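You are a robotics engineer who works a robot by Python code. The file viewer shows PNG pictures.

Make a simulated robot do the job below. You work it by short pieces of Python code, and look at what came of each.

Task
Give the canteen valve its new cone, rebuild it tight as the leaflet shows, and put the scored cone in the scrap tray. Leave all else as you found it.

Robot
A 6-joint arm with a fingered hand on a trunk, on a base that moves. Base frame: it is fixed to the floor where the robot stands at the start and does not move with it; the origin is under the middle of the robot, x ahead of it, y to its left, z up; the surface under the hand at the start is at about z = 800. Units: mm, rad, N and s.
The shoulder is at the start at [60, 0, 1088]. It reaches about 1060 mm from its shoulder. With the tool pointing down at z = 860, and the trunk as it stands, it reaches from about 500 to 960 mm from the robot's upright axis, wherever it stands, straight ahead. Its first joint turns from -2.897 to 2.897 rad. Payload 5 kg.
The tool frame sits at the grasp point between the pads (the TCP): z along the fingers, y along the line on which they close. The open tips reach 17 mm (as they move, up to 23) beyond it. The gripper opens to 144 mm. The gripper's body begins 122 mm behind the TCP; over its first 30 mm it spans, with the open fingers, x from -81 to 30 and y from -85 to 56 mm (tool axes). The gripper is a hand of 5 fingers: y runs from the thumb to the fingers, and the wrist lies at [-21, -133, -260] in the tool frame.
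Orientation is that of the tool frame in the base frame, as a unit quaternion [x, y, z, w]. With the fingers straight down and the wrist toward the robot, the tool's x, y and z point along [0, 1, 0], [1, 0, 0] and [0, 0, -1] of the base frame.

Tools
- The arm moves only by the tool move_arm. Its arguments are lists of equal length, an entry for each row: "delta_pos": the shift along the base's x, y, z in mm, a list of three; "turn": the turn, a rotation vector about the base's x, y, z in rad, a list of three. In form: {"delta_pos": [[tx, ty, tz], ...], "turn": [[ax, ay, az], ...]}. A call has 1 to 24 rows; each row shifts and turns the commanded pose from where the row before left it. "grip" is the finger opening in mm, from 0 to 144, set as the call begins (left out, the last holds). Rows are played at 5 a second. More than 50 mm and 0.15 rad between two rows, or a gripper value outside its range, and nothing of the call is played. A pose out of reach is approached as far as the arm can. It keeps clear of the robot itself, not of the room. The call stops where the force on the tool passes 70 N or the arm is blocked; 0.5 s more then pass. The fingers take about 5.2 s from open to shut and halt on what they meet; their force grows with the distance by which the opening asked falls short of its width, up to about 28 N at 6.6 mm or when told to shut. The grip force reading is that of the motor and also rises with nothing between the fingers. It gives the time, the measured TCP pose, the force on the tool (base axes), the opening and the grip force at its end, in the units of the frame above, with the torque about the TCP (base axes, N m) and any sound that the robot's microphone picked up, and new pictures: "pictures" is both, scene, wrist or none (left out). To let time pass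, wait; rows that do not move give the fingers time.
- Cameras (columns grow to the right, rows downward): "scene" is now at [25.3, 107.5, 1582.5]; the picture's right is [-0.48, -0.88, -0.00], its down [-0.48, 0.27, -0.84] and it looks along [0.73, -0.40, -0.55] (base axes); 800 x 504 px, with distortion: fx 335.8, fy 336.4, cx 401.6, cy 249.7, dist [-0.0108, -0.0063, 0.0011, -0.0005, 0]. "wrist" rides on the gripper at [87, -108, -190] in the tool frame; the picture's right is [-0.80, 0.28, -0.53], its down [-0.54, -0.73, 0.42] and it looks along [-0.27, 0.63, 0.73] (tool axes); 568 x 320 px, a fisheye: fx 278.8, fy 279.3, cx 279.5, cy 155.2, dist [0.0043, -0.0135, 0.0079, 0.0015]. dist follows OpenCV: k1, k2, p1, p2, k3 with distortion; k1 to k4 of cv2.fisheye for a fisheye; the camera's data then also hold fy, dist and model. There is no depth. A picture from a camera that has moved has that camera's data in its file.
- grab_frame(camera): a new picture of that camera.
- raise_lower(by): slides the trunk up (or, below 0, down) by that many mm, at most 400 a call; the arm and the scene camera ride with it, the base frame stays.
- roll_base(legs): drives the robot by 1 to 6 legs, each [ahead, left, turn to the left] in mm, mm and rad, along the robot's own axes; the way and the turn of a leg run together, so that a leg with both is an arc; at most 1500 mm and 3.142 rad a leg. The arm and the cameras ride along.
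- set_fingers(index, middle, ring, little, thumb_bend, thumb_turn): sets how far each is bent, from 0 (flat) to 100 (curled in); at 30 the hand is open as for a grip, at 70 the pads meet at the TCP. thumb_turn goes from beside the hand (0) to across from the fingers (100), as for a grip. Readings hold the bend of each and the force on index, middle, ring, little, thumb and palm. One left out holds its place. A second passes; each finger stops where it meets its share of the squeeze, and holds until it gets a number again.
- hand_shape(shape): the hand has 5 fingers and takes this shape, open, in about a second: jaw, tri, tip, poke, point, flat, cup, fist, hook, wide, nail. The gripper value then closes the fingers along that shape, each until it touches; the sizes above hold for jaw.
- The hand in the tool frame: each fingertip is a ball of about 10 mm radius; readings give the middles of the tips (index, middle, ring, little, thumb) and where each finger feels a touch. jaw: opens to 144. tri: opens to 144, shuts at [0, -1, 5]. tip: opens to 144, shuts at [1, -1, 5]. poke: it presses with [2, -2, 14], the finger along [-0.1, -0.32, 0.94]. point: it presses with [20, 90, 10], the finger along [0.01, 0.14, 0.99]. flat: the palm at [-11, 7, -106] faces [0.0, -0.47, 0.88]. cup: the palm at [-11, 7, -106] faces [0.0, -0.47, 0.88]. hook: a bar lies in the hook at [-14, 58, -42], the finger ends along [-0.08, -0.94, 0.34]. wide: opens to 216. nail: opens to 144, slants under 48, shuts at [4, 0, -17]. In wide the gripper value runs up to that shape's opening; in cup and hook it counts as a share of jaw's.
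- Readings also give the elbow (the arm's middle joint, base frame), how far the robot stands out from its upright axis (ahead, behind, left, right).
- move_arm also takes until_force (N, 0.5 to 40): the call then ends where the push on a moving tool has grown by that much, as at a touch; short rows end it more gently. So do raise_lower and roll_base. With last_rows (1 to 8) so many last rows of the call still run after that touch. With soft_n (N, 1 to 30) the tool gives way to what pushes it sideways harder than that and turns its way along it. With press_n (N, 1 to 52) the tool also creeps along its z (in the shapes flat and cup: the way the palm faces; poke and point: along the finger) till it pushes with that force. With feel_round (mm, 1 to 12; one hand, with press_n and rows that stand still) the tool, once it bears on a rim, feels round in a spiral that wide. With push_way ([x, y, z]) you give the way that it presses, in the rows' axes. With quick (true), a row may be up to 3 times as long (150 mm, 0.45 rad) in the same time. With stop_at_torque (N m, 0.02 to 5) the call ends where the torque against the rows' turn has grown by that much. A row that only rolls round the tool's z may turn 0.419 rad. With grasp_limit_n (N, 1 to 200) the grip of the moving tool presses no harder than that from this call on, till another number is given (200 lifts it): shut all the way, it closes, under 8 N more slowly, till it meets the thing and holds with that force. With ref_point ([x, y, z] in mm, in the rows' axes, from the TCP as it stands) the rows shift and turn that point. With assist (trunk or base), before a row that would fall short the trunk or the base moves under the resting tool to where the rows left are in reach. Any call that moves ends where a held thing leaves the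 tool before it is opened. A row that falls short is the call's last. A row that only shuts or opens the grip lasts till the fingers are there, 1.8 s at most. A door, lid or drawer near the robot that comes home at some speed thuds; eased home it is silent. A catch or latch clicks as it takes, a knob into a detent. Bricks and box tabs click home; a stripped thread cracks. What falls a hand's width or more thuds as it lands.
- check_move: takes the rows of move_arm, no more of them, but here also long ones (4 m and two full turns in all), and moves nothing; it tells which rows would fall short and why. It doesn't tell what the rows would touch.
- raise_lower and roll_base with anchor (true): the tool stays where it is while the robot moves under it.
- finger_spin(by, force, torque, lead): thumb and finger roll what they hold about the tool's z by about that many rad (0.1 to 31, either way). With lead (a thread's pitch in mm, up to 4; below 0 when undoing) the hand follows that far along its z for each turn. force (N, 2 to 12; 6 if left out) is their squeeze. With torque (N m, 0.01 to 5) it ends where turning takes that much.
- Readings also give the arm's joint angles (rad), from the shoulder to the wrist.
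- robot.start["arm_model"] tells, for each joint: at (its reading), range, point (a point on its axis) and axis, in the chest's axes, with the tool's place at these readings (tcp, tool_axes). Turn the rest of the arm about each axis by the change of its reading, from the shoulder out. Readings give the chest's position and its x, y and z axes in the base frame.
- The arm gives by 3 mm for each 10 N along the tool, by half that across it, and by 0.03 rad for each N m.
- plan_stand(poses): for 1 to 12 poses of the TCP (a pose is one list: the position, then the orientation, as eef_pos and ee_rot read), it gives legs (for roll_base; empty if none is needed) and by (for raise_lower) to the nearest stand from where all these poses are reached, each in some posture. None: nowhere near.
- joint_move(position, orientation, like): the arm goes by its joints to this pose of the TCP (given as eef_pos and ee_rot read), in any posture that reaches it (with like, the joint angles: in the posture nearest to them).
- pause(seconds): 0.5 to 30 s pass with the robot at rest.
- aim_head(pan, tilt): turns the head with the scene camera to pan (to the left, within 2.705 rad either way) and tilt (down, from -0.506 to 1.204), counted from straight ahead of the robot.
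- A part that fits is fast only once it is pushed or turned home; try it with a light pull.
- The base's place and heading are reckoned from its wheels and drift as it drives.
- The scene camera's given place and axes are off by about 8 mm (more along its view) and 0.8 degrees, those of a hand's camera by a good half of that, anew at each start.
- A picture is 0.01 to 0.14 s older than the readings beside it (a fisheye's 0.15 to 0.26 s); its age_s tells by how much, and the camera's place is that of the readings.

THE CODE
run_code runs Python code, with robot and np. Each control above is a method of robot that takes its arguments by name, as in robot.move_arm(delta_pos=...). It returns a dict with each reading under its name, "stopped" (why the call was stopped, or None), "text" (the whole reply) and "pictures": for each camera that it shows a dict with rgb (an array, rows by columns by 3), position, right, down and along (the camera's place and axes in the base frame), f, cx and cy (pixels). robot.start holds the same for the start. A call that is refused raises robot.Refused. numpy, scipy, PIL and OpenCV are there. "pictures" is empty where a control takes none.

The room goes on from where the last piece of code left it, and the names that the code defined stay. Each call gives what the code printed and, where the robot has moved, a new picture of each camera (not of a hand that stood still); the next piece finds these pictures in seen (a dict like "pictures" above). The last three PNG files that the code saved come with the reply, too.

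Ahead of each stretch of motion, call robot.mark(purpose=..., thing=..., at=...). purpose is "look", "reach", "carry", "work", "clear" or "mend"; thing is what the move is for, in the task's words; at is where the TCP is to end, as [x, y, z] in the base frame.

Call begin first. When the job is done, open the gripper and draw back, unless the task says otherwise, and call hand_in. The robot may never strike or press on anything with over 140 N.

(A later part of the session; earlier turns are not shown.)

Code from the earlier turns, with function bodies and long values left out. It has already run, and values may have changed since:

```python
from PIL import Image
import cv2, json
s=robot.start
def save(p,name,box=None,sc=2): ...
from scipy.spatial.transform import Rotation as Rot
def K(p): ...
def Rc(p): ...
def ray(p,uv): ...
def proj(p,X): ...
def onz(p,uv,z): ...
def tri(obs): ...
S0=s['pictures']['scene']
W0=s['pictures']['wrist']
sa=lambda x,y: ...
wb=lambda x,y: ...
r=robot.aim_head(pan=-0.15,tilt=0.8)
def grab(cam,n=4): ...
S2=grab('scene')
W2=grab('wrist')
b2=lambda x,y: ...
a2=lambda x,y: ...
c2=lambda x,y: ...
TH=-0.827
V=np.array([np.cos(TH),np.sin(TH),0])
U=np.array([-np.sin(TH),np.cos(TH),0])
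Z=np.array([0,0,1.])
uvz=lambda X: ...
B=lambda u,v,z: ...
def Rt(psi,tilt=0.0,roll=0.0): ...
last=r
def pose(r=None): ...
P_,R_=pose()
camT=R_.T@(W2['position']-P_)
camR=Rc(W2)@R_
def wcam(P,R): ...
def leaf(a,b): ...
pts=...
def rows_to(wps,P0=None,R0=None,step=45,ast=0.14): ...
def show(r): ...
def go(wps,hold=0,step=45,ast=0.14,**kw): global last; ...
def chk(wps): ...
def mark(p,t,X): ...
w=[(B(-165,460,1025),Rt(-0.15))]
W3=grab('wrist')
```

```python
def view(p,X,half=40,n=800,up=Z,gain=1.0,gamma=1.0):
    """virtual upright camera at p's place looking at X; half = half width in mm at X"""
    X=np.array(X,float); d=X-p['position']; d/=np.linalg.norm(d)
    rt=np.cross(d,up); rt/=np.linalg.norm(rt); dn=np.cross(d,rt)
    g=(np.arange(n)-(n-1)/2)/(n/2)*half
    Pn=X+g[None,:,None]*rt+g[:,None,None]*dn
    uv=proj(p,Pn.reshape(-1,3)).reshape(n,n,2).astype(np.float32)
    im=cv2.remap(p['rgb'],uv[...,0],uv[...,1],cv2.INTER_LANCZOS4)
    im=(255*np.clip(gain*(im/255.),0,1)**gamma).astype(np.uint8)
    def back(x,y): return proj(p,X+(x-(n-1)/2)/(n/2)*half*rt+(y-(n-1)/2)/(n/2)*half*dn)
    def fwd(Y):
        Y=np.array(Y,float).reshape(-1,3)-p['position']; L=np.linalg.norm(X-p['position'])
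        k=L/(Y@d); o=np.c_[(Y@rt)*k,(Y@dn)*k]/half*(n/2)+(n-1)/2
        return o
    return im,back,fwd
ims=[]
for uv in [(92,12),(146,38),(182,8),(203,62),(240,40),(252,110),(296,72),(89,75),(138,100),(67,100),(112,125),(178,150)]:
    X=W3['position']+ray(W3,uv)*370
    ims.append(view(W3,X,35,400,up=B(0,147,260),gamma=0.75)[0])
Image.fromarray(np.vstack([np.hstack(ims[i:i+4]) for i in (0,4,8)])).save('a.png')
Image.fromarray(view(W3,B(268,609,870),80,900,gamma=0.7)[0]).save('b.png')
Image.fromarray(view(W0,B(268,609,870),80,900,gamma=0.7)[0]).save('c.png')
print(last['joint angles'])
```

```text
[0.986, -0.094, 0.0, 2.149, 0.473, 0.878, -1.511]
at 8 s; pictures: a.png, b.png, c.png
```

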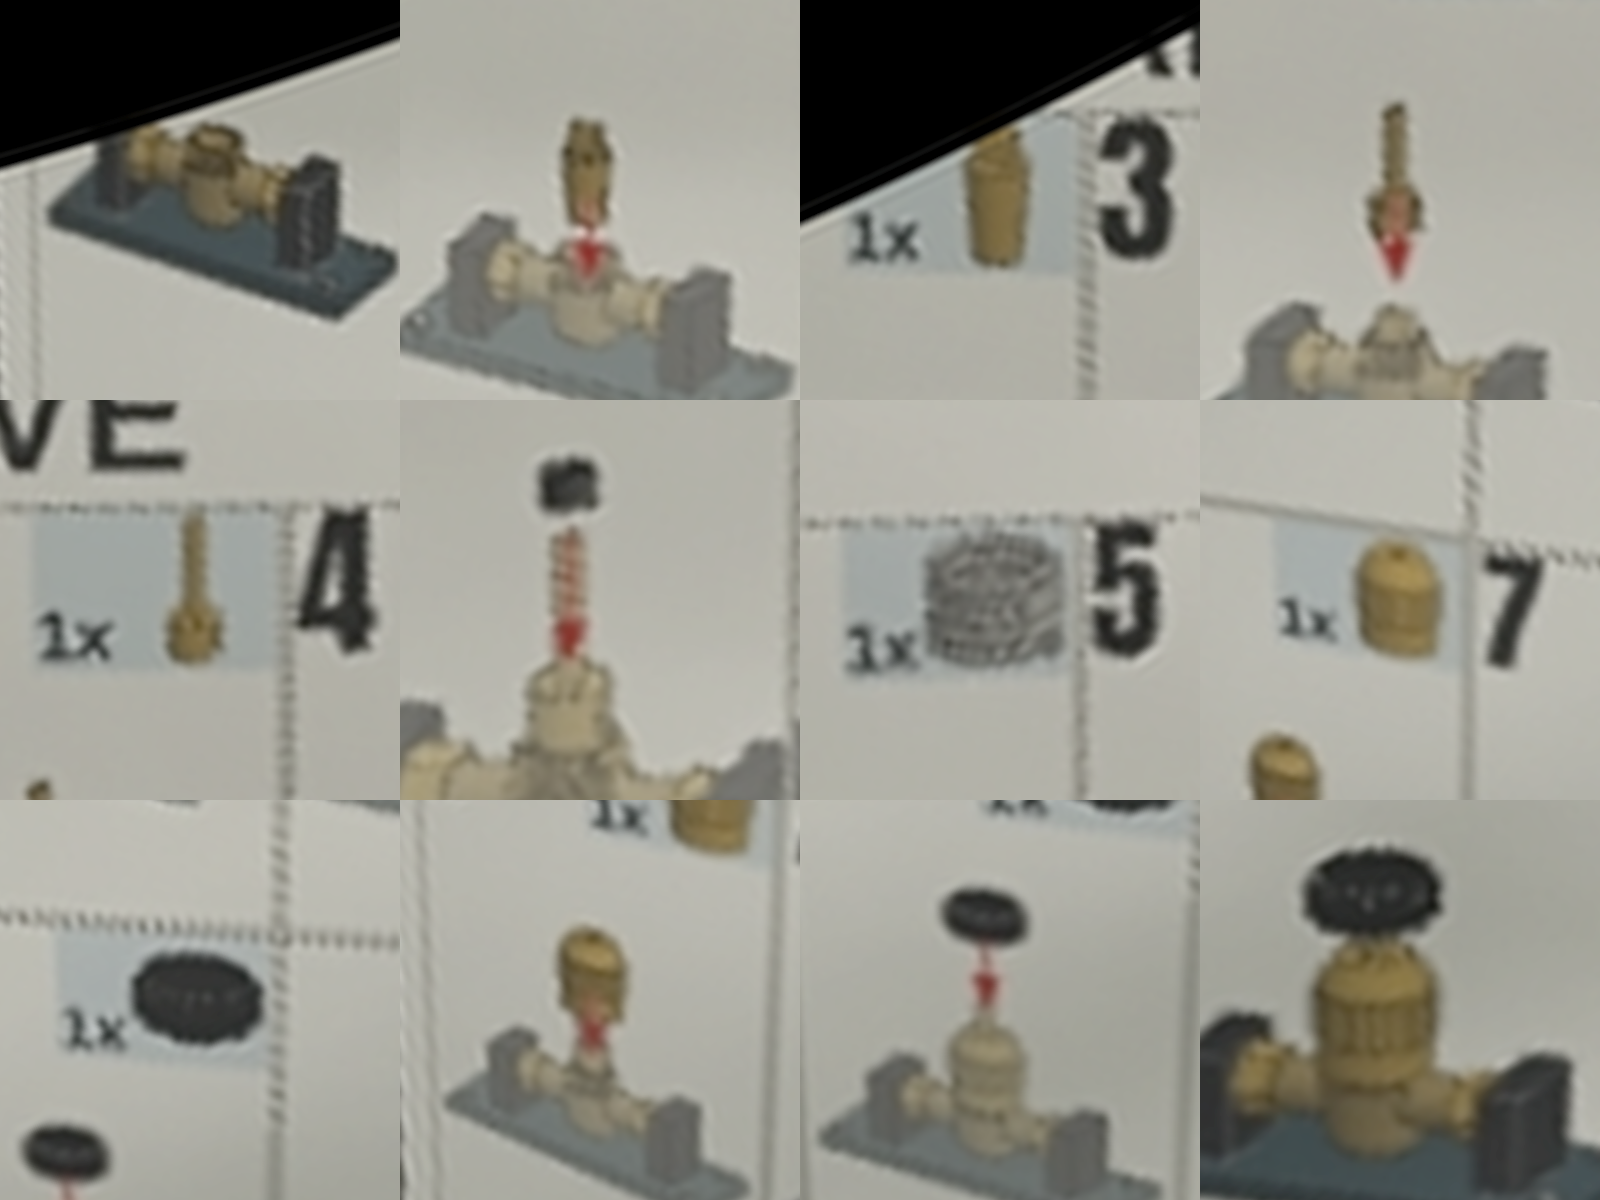

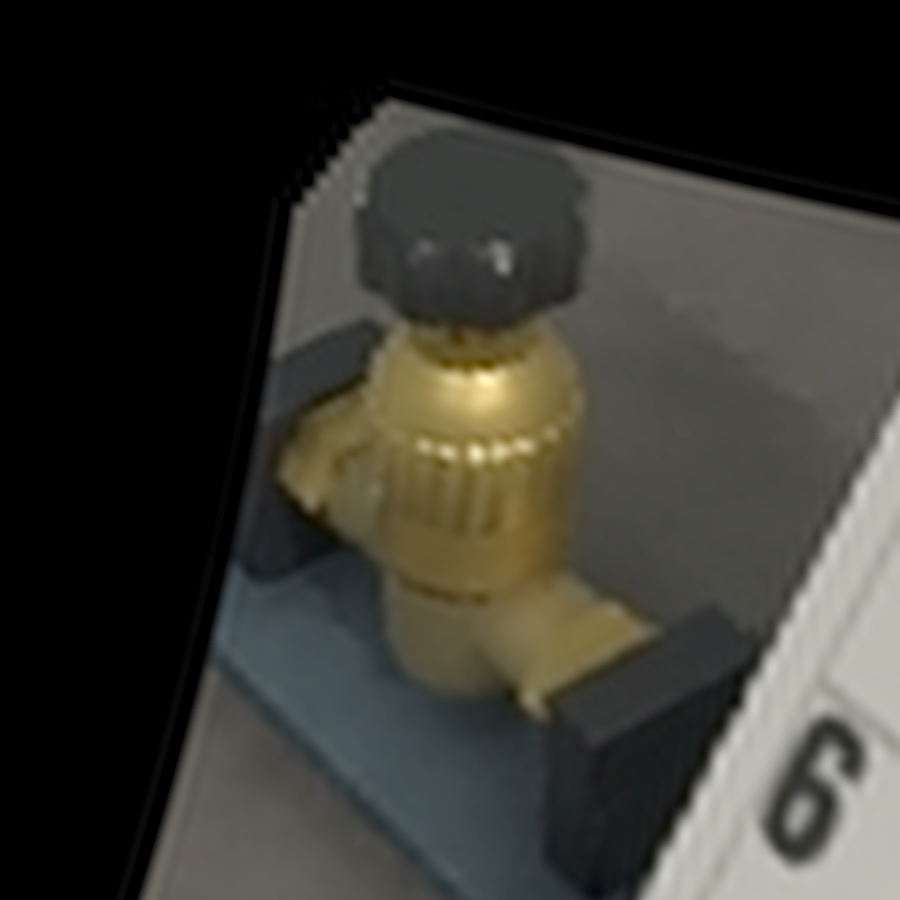

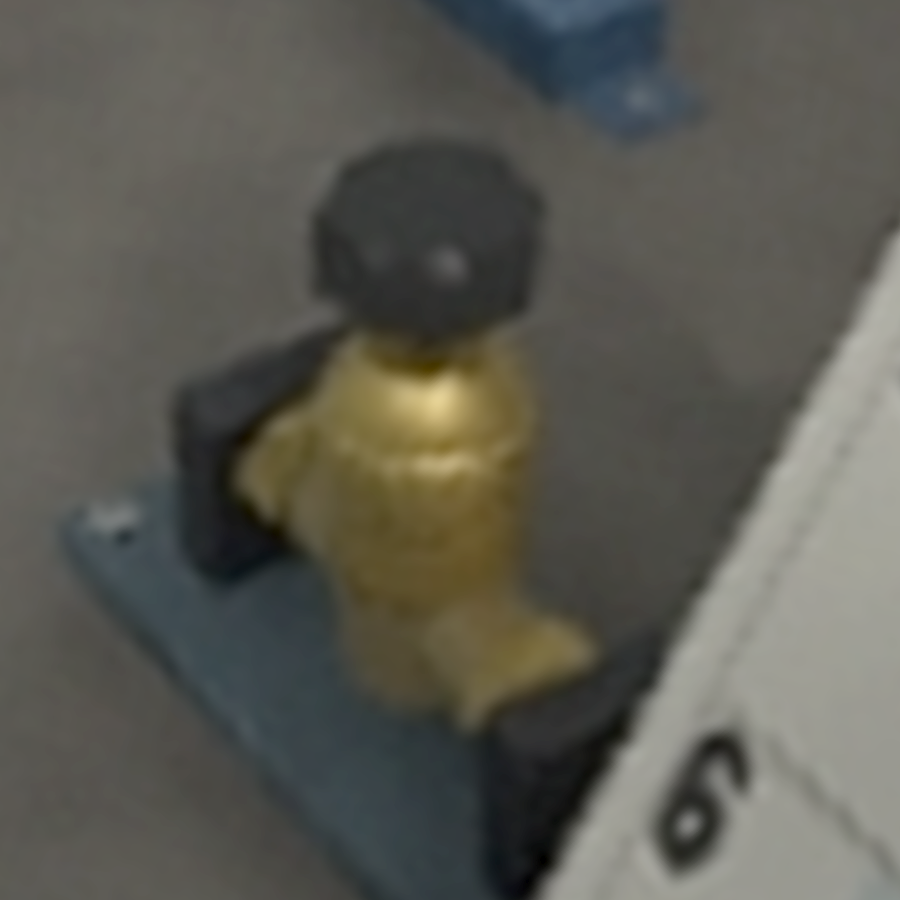

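```python
pre=[(B(-20,520,1100),Rt(-0.1)),(B(170,590,1110),Rt(0.1)),(B(268,609,1060),Rt(0.17))]
for name,w in [('valve',[(B(268,609,850),Rt(0.17))]),
  ('valve psi0',[(B(268,609,1000),Rt(0.)),(B(268,609,850),Rt(0.))]),
  ('valve psi-.8',[(B(268,609,900),Rt(0.)),(B(268,609,880),Rt(-0.8))]),
  ('valve psi1.3',[(B(268,609,900),Rt(0.)),(B(268,609,880),Rt(1.3))]),
  ('cone',[(B(508,768,950),Rt(0.17)),(B(508,768,835),Rt(0.17))]),
  ('tray',[(B(480,960,900),Rt(0.3)),(B(480,960,840),Rt(0.3))]),
  ('tray tilt',[(B(480,970,900),Rt(0.3,0.3)),(B(480,970,840),Rt(0.3,0.3))])]:
    print(name); chk(pre+w)
```

```text
valve
every row is in reach
fingertips at the last pose, as now bent (base frame): [[681.0, -310.0, 847.0], [666.0, -331.0, 846.0], [653.0, -350.0, 852.0], [637.0, -365.0, 879.0], [546.0, -217.0, 848.0]]
valve psi0
every row is in reach
fingertips at the last pose, as now bent (base frame): [[673.0, -321.0, 847.0], [655.0, -339.0, 846.0], [639.0, -355.0, 852.0], [620.0, -368.0, 879.0], [555.0, -207.0, 848.0]]
valve psi-.8
every row is in reach
fingertips at the last pose, as now bent (base frame): [[616.0, -349.0, 877.0], [591.0, -349.0, 876.0], [568.0, -349.0, 882.0], [546.0, -344.0, 909.0], [616.0, -185.0, 878.0]]
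valve psi1.3
would fall short: row 5 (row 5: the arm can't take that pose from this posture; short by 8.0 mm and 0.489 rad; another posture of the arm reaches the last pose; with assist the robot looks for a place from which the rows are in reach)
fingertips at the last pose, as now bent (base frame): [[679.0, -223.0, 877.0], [692.0, -245.0, 876.0], [703.0, -265.0, 882.0], [710.0, -286.0, 909.0], [537.0, -306.0, 878.0]]
cone
every row is in reach
fingertips at the last pose, as now bent (base frame): [[965.0, -265.0, 832.0], [951.0, -285.0, 831.0], [937.0, -304.0, 837.0], [922.0, -319.0, 864.0], [830.0, -172.0, 833.0]]
tray
would fall short: row 5, 6 (row 5: the arm is stretched; short by 10.0 mm and 0.0 rad; no clear posture reaches the last pose from here; it does with the base 100.0 mm ahead and 0.0 to the left; it does with the tool turned by [-0.14, -0.227, 0.0] rad about the base axes; with assist the robot looks for a place from which the rows are in reach)
fingertips at the last pose, as now bent (base frame): [[1079.0, -416.0, 837.0], [1068.0, -438.0, 836.0], [1057.0, -458.0, 842.0], [1043.0, -476.0, 869.0], [933.0, -341.0, 838.0]]
tray tilt
every row is in reach
fingertips at the last pose, as now bent (base frame): [[1084.0, -422.0, 861.0], [1073.0, -444.0, 860.0], [1060.0, -464.0, 867.0], [1040.0, -477.0, 891.0], [944.0, -351.0, 813.0]]
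at 8 s; pictures: scene, wrist
```

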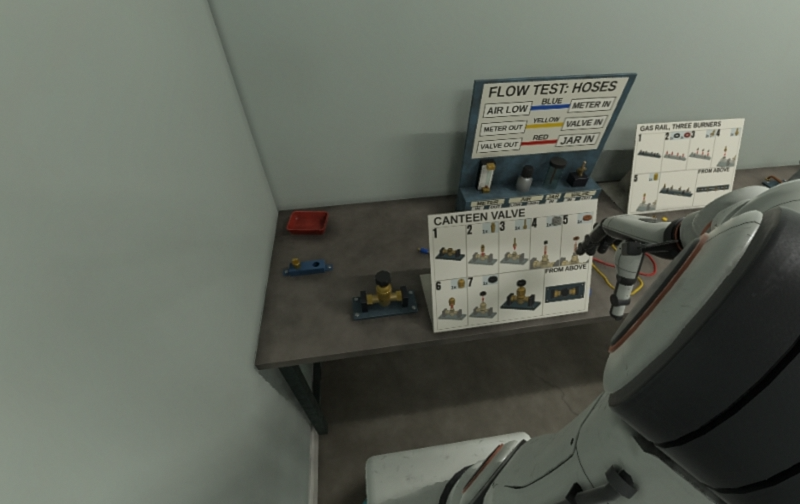

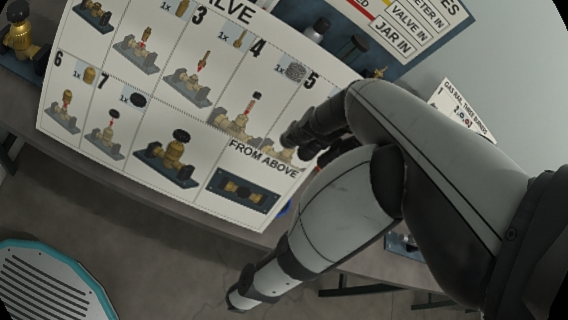

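```python
mark('reach','knob',B(268,609,1020))
last=robot.hand_shape(shape='tri'); print(last['fingertips'],last['bend'])
go([(B(-70,495,1105),Rt(-0.1)),(B(130,585,1112),Rt(0.0)),(B(262,609,1100),Rt(0.0)),(B(268,609,1020),Rt(0.0))],grip=90)
print(last['fingertips'],last['bend'],last['joint angles'],last['chest position'])
W4=grab('wrist')
save(W4,'a.png',None,2.5)
Image.fromarray(view(W4,B(268,609,880),80,900,gamma=0.7)[0]).save('b.png')
```

```text
[[12.3, 81.1, 5.3], [-11.9, 82.5, 5.2], [-36.1, -10.9, -73.7], [-51.9, -12.9, -82.0], [0.3, -82.6, 2.3]] [31.0, 30.0, 93.0, 94.0, 31.0, 97.0]
t 12.5 uvz [ 266.5  610.8 1021.1] psi -0.001 zax [ 0.002 -0.006 -1.   ] F [-0.2  0.5 -0.6] T [ 0.    0.03 -0.02] w 88.6 gf 0.0 ff [0.1, 0.1, 0.1, 0.0, 0.0, 0.0] stop: None
    ["joints allow a turn about the tool's z of: [3.665, 0.0]"]
[[12.0, 55.3, 5.6], [-11.7, 54.7, 4.9], [-35.3, -9.7, -79.5], [-51.6, -10.8, -87.4], [0.3, -56.5, 3.7]] [45.0, 45.0, 95.0, 96.0, 46.0, 99.0] [-0.229, -0.119, 0.0, 2.185, -0.445, 0.539, 0.33] [150.7, 68.1, 1086.5]
at 13 s; pictures: scene, wrist, a.png, b.png
```

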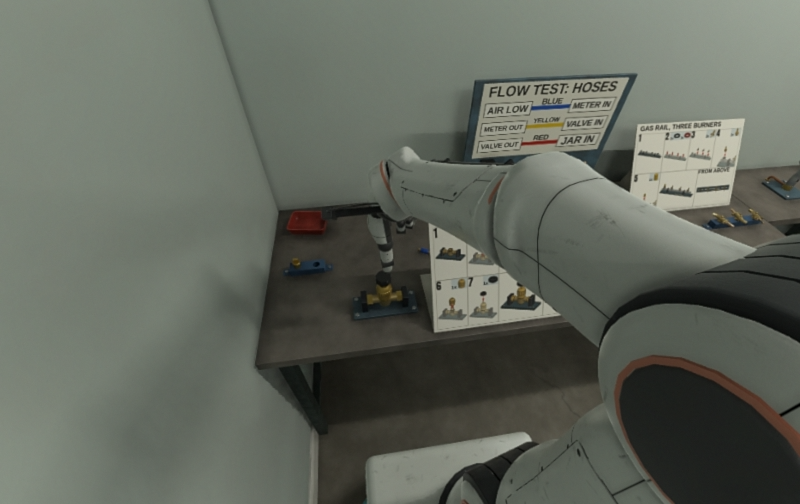

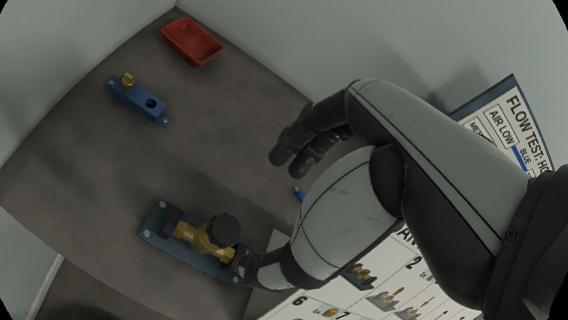

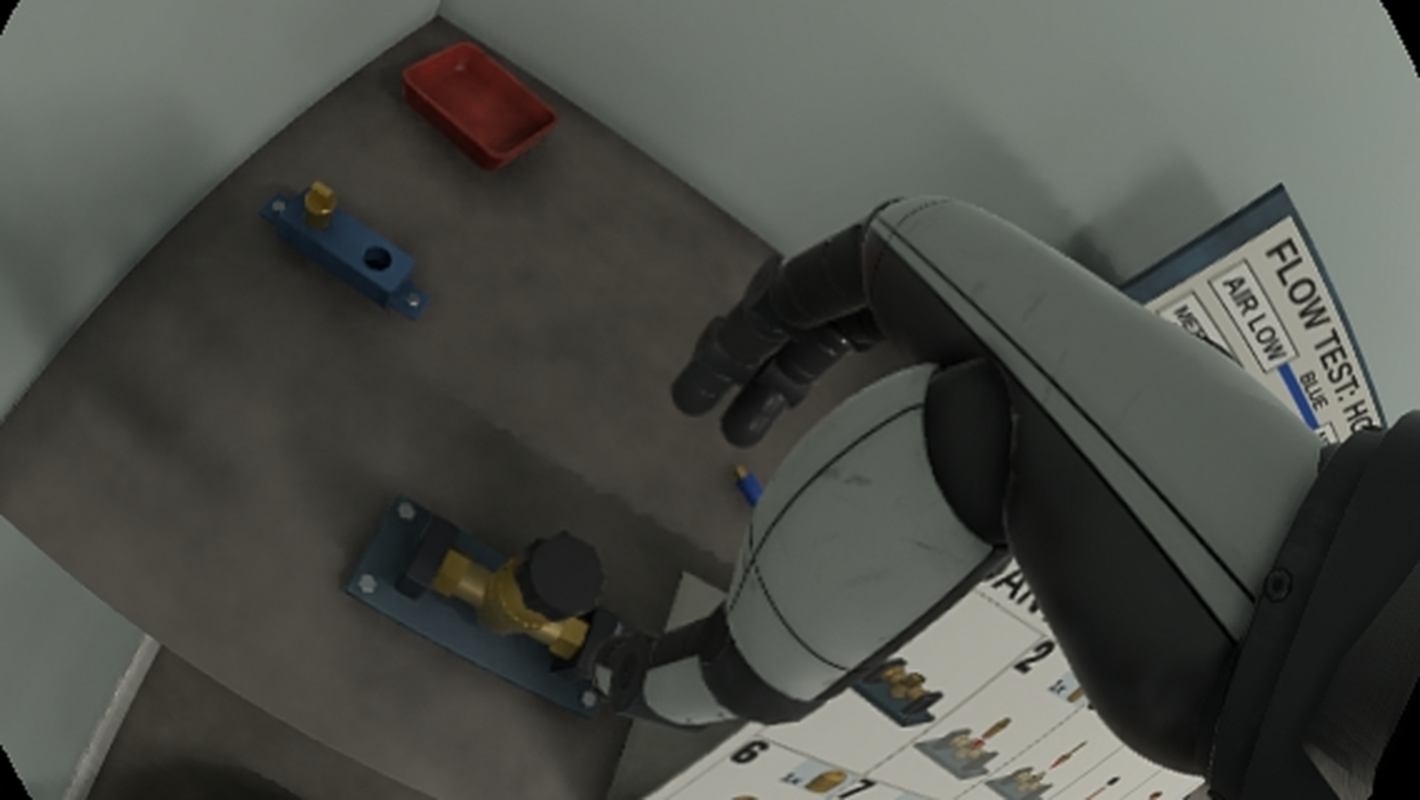

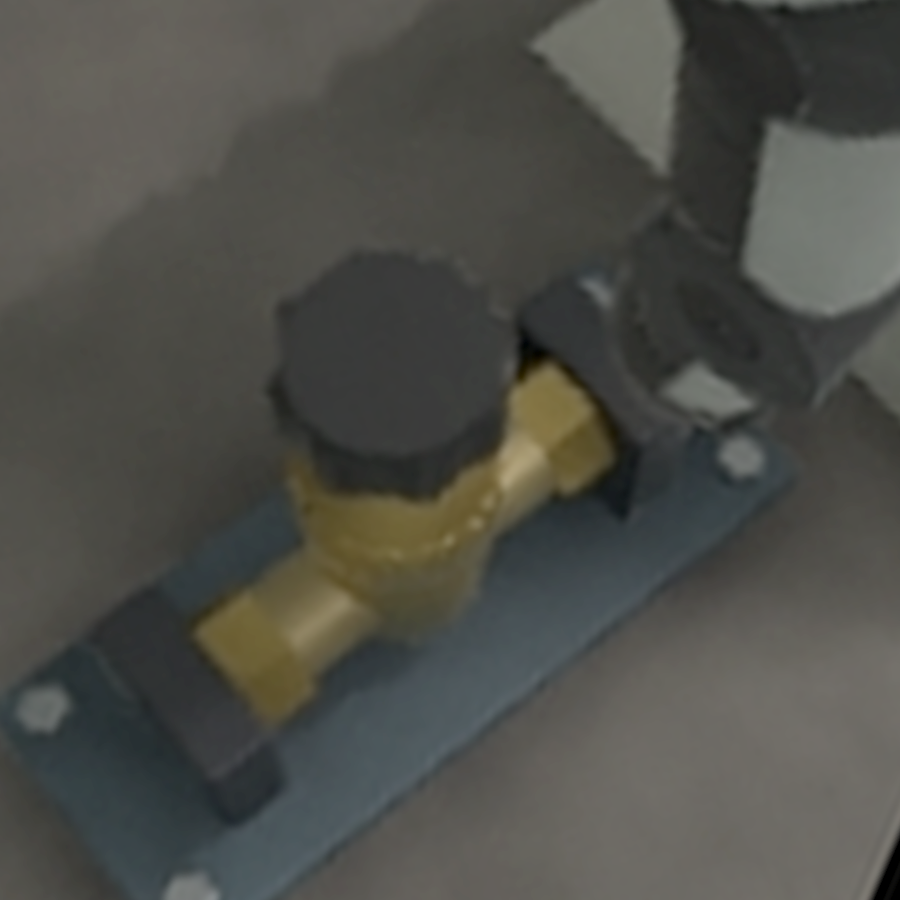

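```python
_,b3,_=view(W3,B(268,609,870),80,900)
_,b4,_=view(W4,B(268,609,880),80,900)
_,b0,_=view(W0,B(268,609,870),80,900)
X,e=tri([(W3,b3(474,190)),(W4,b4(395,354)),(S2,b2(823,575))]); print(uvz(X),e)
X,e=tri([(W3,b3(474,190)),(W4,b4(395,354))]); print(uvz(X),e)
def withpose(p,r):
    p['P'],p['R']=pose(r); return p
r4=robot.grab_frame(camera='wrist'); print(r4.keys())
withpose(W4,last)
print(W4['R'].T@(W4['position']-W4['P']), Rc(W4)@W4['R'])
# fingertip overlay
def circ(c,r,n=60,ax=None):
    t=np.linspace(0,2*np.pi,n)
    if ax is None: a,b=U,V
    else:
        ax=ax/np.linalg.norm(ax); a=np.cross(ax,[0.3,0.5,0.81]); a/=np.linalg.norm(a); b=np.cross(ax,a)
    return c+r*(np.outer(np.cos(t),a)+np.outer(np.sin(t),b))
def draw(im,pts,col=(255,0,0)):
    cv2.polylines(im,[np.round(pts*16).astype(np.int32)],False,col,1,cv2.LINE_AA,4)
im,bk,fw=view(W4,W4['P'],80,1000,gamma=0.6)
for t in last['fingertips']:
    c=W4['P']+W4['R']@np.array(t); draw(im,fw(circ(c,10,ax=c-W4['position'])))
Image.fromarray(im).save('a.png')
Image.fromarray(view(W4,B(480,768,820),80,1000,gamma=0.7)[0]).save('b.png')
```

```text
[271.681 615.32  918.463] [array([-0.6,  1.8]), array([2.1, 0.9]), array([-1.3, -0.8])]
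[273.785 616.627 918.801] [array([-0.8,  0.7]), array([ 1.1, -1. ])]
dict_keys(['stopped', 'text', 'taken', 'pictures'])
[  86.9   -108.992 -188.505] [[-0.796  0.283 -0.535]
 [-0.543 -0.725  0.425]
 [-0.267  0.628  0.731]]
at 13 s; pictures: a.png, b.png
```

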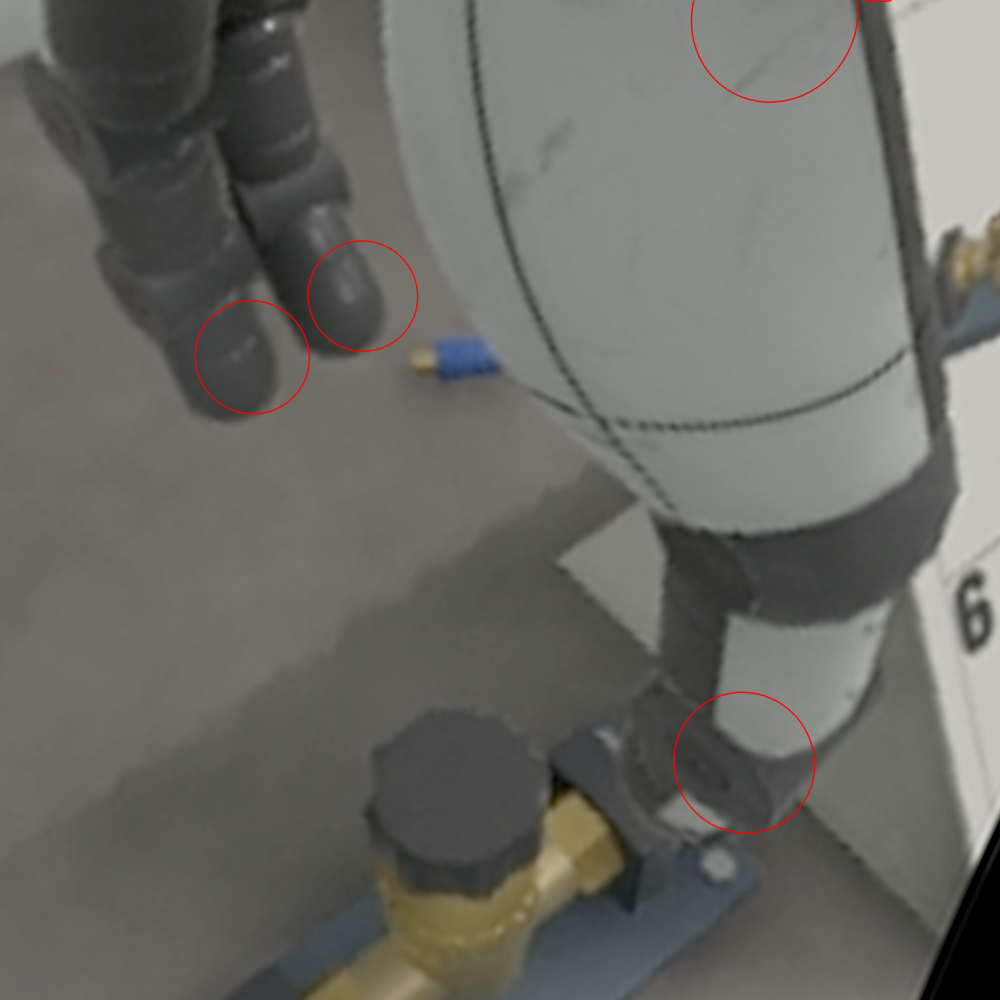

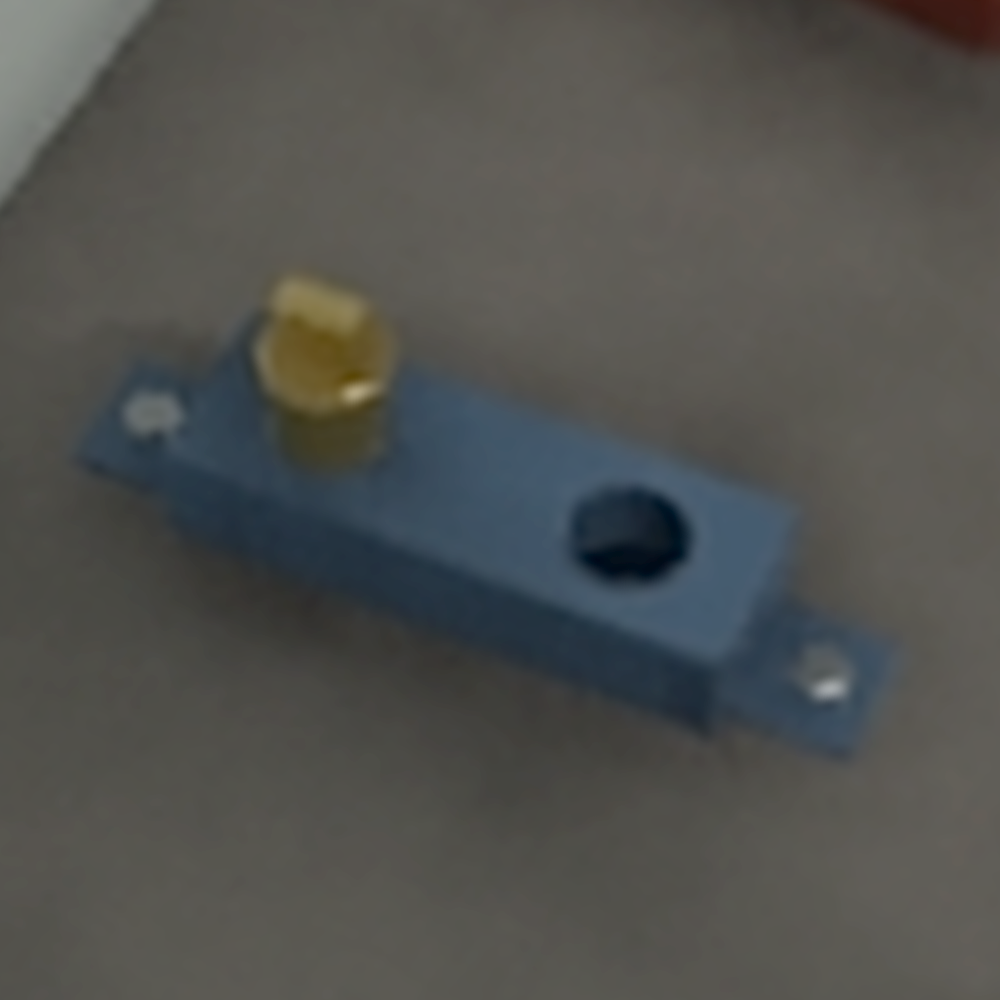

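```python
W4['tips']=np.array(last['fingertips']); W2['tips']=np.array(s['fingertips'])
camT0=np.array([87,-108.4,-189.4]); 
u_,_,vt_=np.linalg.svd(Rc(W0)@Rot.from_quat([.7071,.7071,0,0]).as_matrix()); camR0=u_@vt_
def campose(p):
    u_,_,vt_=np.linalg.svd(Rc(p)); R=(u_@vt_).T@camR0
    return p['position']-R@camT0,R
CP=B(267.3,609.7,1020.5); CR=Rt(0)
LOG=[]
def show(r,p=None):
    P,R=pose(r)
    f=lambda R:(np.arctan2(R[1,1],R[0,1])-TH)
    print('t',r['clock'],'cmd',np.round(uvz(CP),1),'%.3f'%f(CR),'| read',np.round(uvz(P),1),'%.3f'%f(R),np.round(uvz(R[:,2]),3)[:2],end=' ')
    p=robot.grab_frame(camera='wrist')['pictures']['wrist']; P2,R2=campose(p)
    print('| cam',np.round(uvz(P2),1),'%.3f'%f(R2),np.round(uvz(R2[:,2]),3)[:2])
    LOG.append((r['clock'],CP.copy(),P,P2,R,R2))
    print('   F',np.round(uvz(np.array(r['contact_force'])),1),'T',np.round(uvz(np.array(r['wrist_torque'])),2),'w',r['width'],'gf',r['gripper_force'],'ff',r['finger forces'],'stop:',r['stopped'])
    ex=[l for l in r['text'].split('\n') if l.split(':')[0] not in s.keys()]
    if ex: print('   ',ex)
def sync(xy=True):
    global CP,CR
    p=robot.grab_frame(camera='wrist')['pictures']['wrist']
    P=(campose(p)[0]+pose()[0])/2
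    if xy: CP=P
    else: CP=np.array([CP[0],CP[1],P[2]])
def go(wps,hold=0,pre=0,step=45,ast=0.14,**kw):
    global last,CP,CR
    dp,tr=rows_to(wps,CP,CR,step=step,ast=ast)
    dp=[[0,0,0]]*pre+dp+[[0,0,0]]*hold; tr=[[0,0,0]]*pre+tr+[[0,0,0]]*hold
    for i in range(0,len(dp),24):
        last=robot.move_arm(delta_pos=dp[i:i+24],turn=tr[i:i+24],**kw)
        for d,t in zip(dp[i:i+24],tr[i:i+24]):
            CP=CP+np.array(d); CR=Rot.from_rotvec(t).as_matrix()@CR
        if last['stopped']: break
    show(last); return last
def shot(n=4):
    p=grab('wrist',n); p['P'],p['R']=campose(p); p['tips']=np.array(last['fingertips']); p['read']=pose(); return p
for p in (W0,W2,W3,W4): print(uvz(campose(p)[0]),uvz(campose(p)[1][:,2]))
mark('reach','knob',B(268.5,611,955))
go([(B(268.5,611,955),Rt(0))],grip=64,step=25)
W5=shot()
save(W5,'a.png',None,2.5)
Image.fromarray(view(W5,B(268,609,870),80,1000,gamma=0.7)[0]).save('b.png')
Image.fromarray(view(W5,B(480,768,820),80,1000,gamma=0.7)[0]).save('c.png')
```

```text
[-116.099  476.952 1085.3  ] [ 0.  0. -1.]
[-273.481  290.998 1086.16 ] [-0.    -0.001 -1.   ]
[-164.55   459.699 1025.148] [-0.003 -0.006 -1.   ]
[ 266.134  610.548 1020.559] [ 0.    -0.004 -1.   ]
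t 13.6 cmd [268.5 611.  955. ] 0.000 | read [268.5 612.5 955.1] 0.001 [ 0.002 -0.006] | cam [266.9 612.5 955. ] 0.000 [ 0.001 -0.006]
   F [-0.2 -0.3 -0.5] T [0.04 0.04 0.01] w 61.4 gf 0.0 ff [0.1, 0.0, 0.0, 0.0, 0.0, 0.0] stop: None
    ["joints allow a turn about the tool's z of: [3.665, 0.0]"]
at 14 s; pictures: scene, wrist, a.png, b.png, c.png
```

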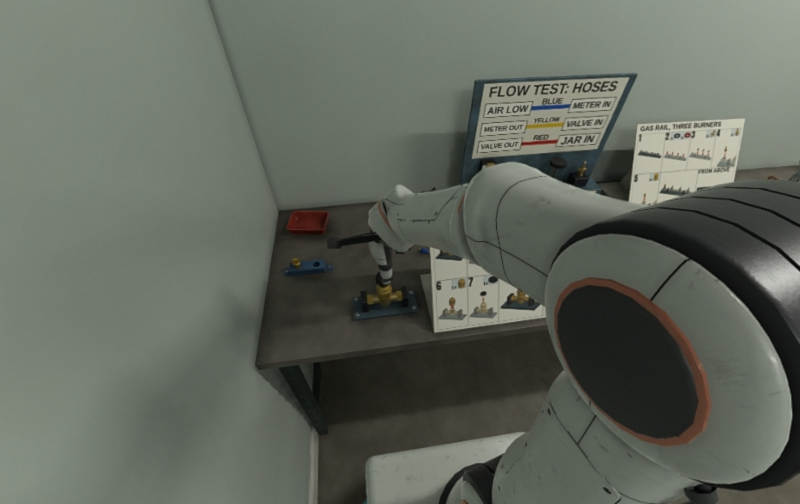

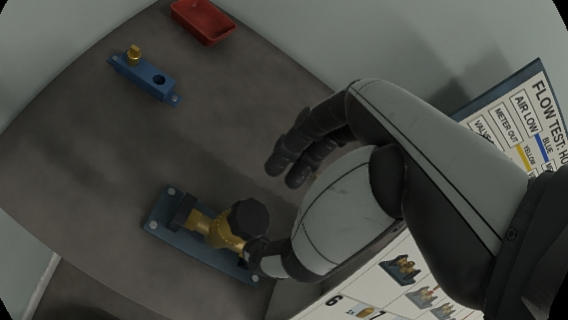

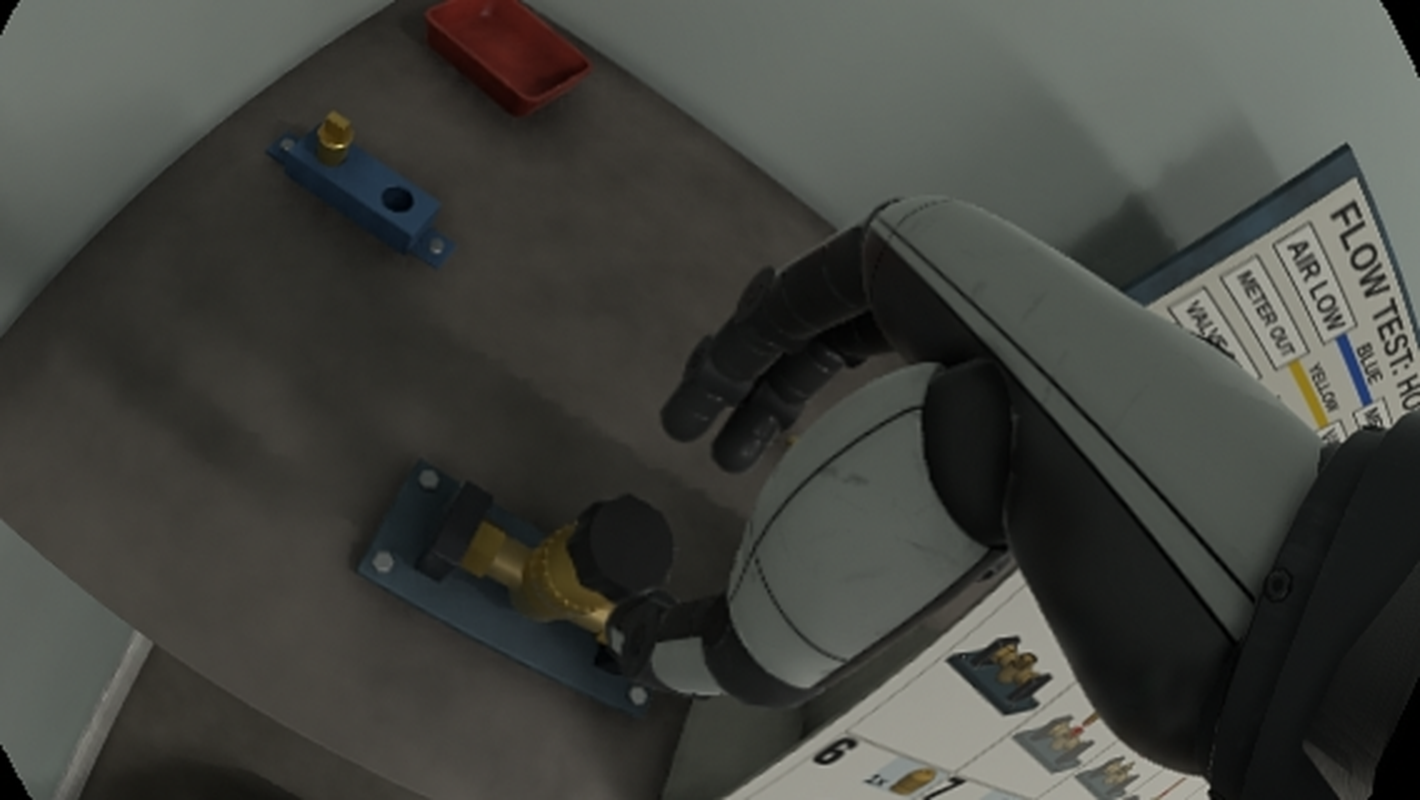

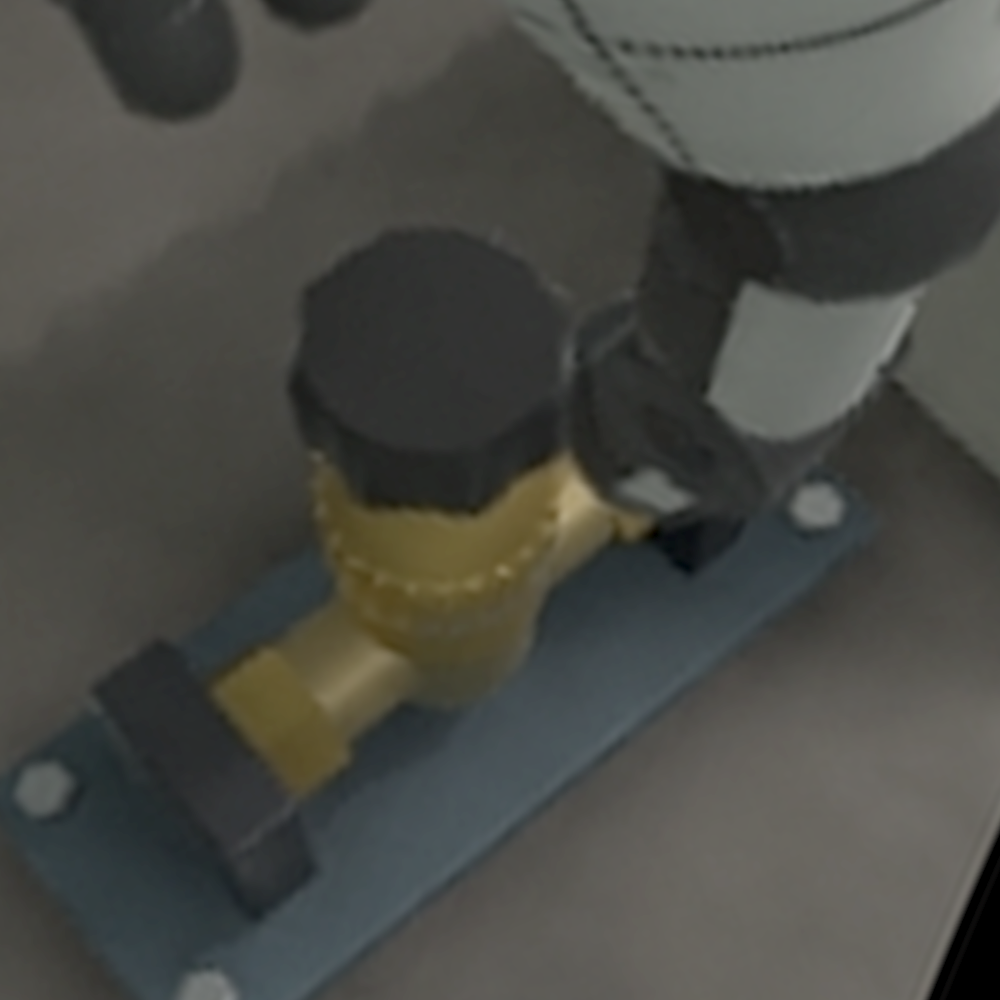

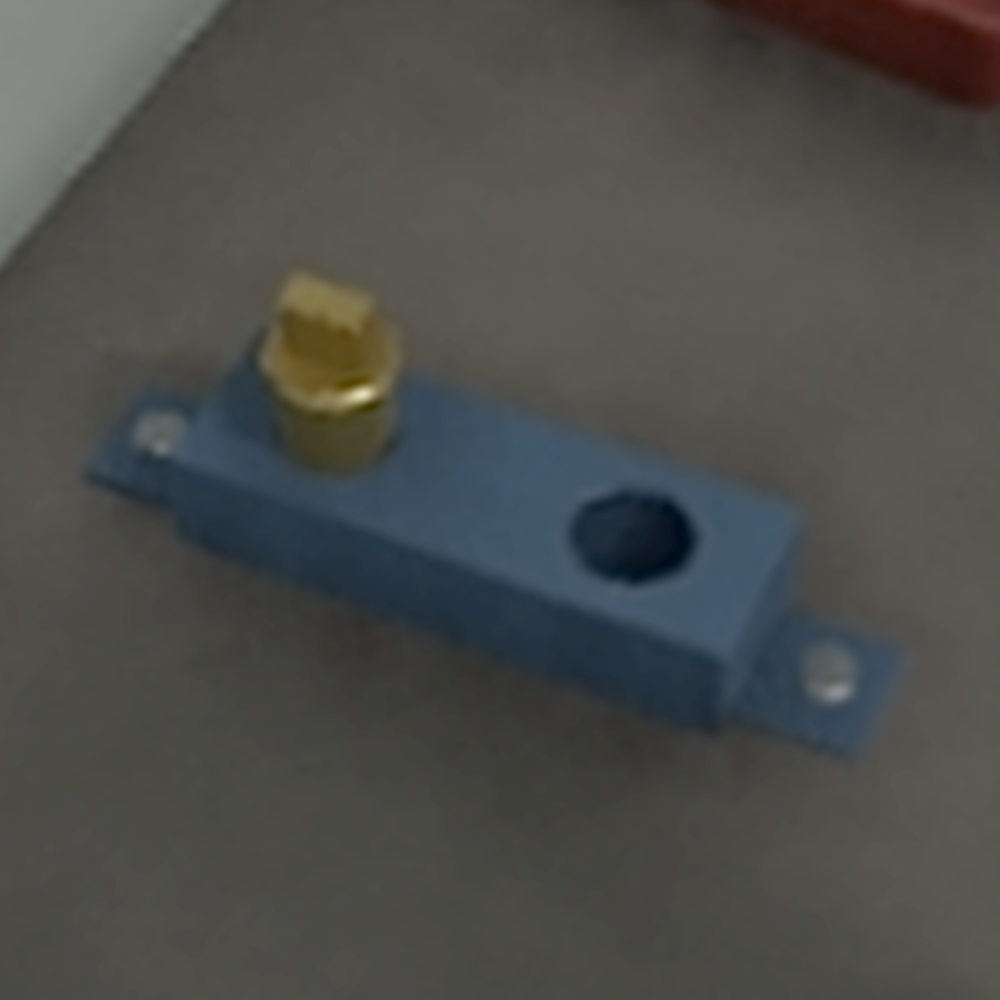

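```python
W3['tips']=np.array(s['fingertips']); W0['tips']=W3['tips']
for p in (W0,W2,W3,W4,W5): p['P'],p['R']=campose(p)
ims=[];BK={}
for nm,p in (('W0',W0),('W4',W4),('W5',W5)):
    row=[]
    for i in (0,1):
        c=p['P']+p['R']@p['tips'][i]
        im,bk,fw=view(p,c,20,500,gamma=0.6); BK[nm,i]=bk
        cv2.circle(im,(250-62,250+12),118,(255,0,0),1); cv2.circle(im,(250,250),2,(0,255,0),1)
        row.append(im)
    ims.append(np.vstack(row))
Image.fromarray(np.hstack(ims)).save('a.png')
# rectified leaflet
def plane_img(p,O,a,b,na,nb):
    Pn=O+np.arange(na)[None,:,None]*a+np.arange(nb)[:,None,None]*b
    uv=proj(p,Pn.reshape(-1,3)).reshape(nb,na,2).astype(np.float32)
    return cv2.remap(p['rgb'],uv[...,0],uv[...,1],cv2.INTER_CUBIC),uv
LO=leaf(-0.05,-0.05); La=(leaf(1,0)-leaf(0,0))/408; Lb=(leaf(0,1)-leaf(0,0))/300
LI={n:plane_img(p,LO,La,Lb,450,330) for n,p in dict(W0=W0,W2=W2,W3=W3,W4=W4,W5=W5,S2=S2).items()}
L=[v[0] for v in LI.values()]
Image.fromarray(np.vstack([np.hstack(L[:3]),np.hstack(L[3:])])).save('b.png')
```

```text
at 14 s; pictures: a.png, b.png
```

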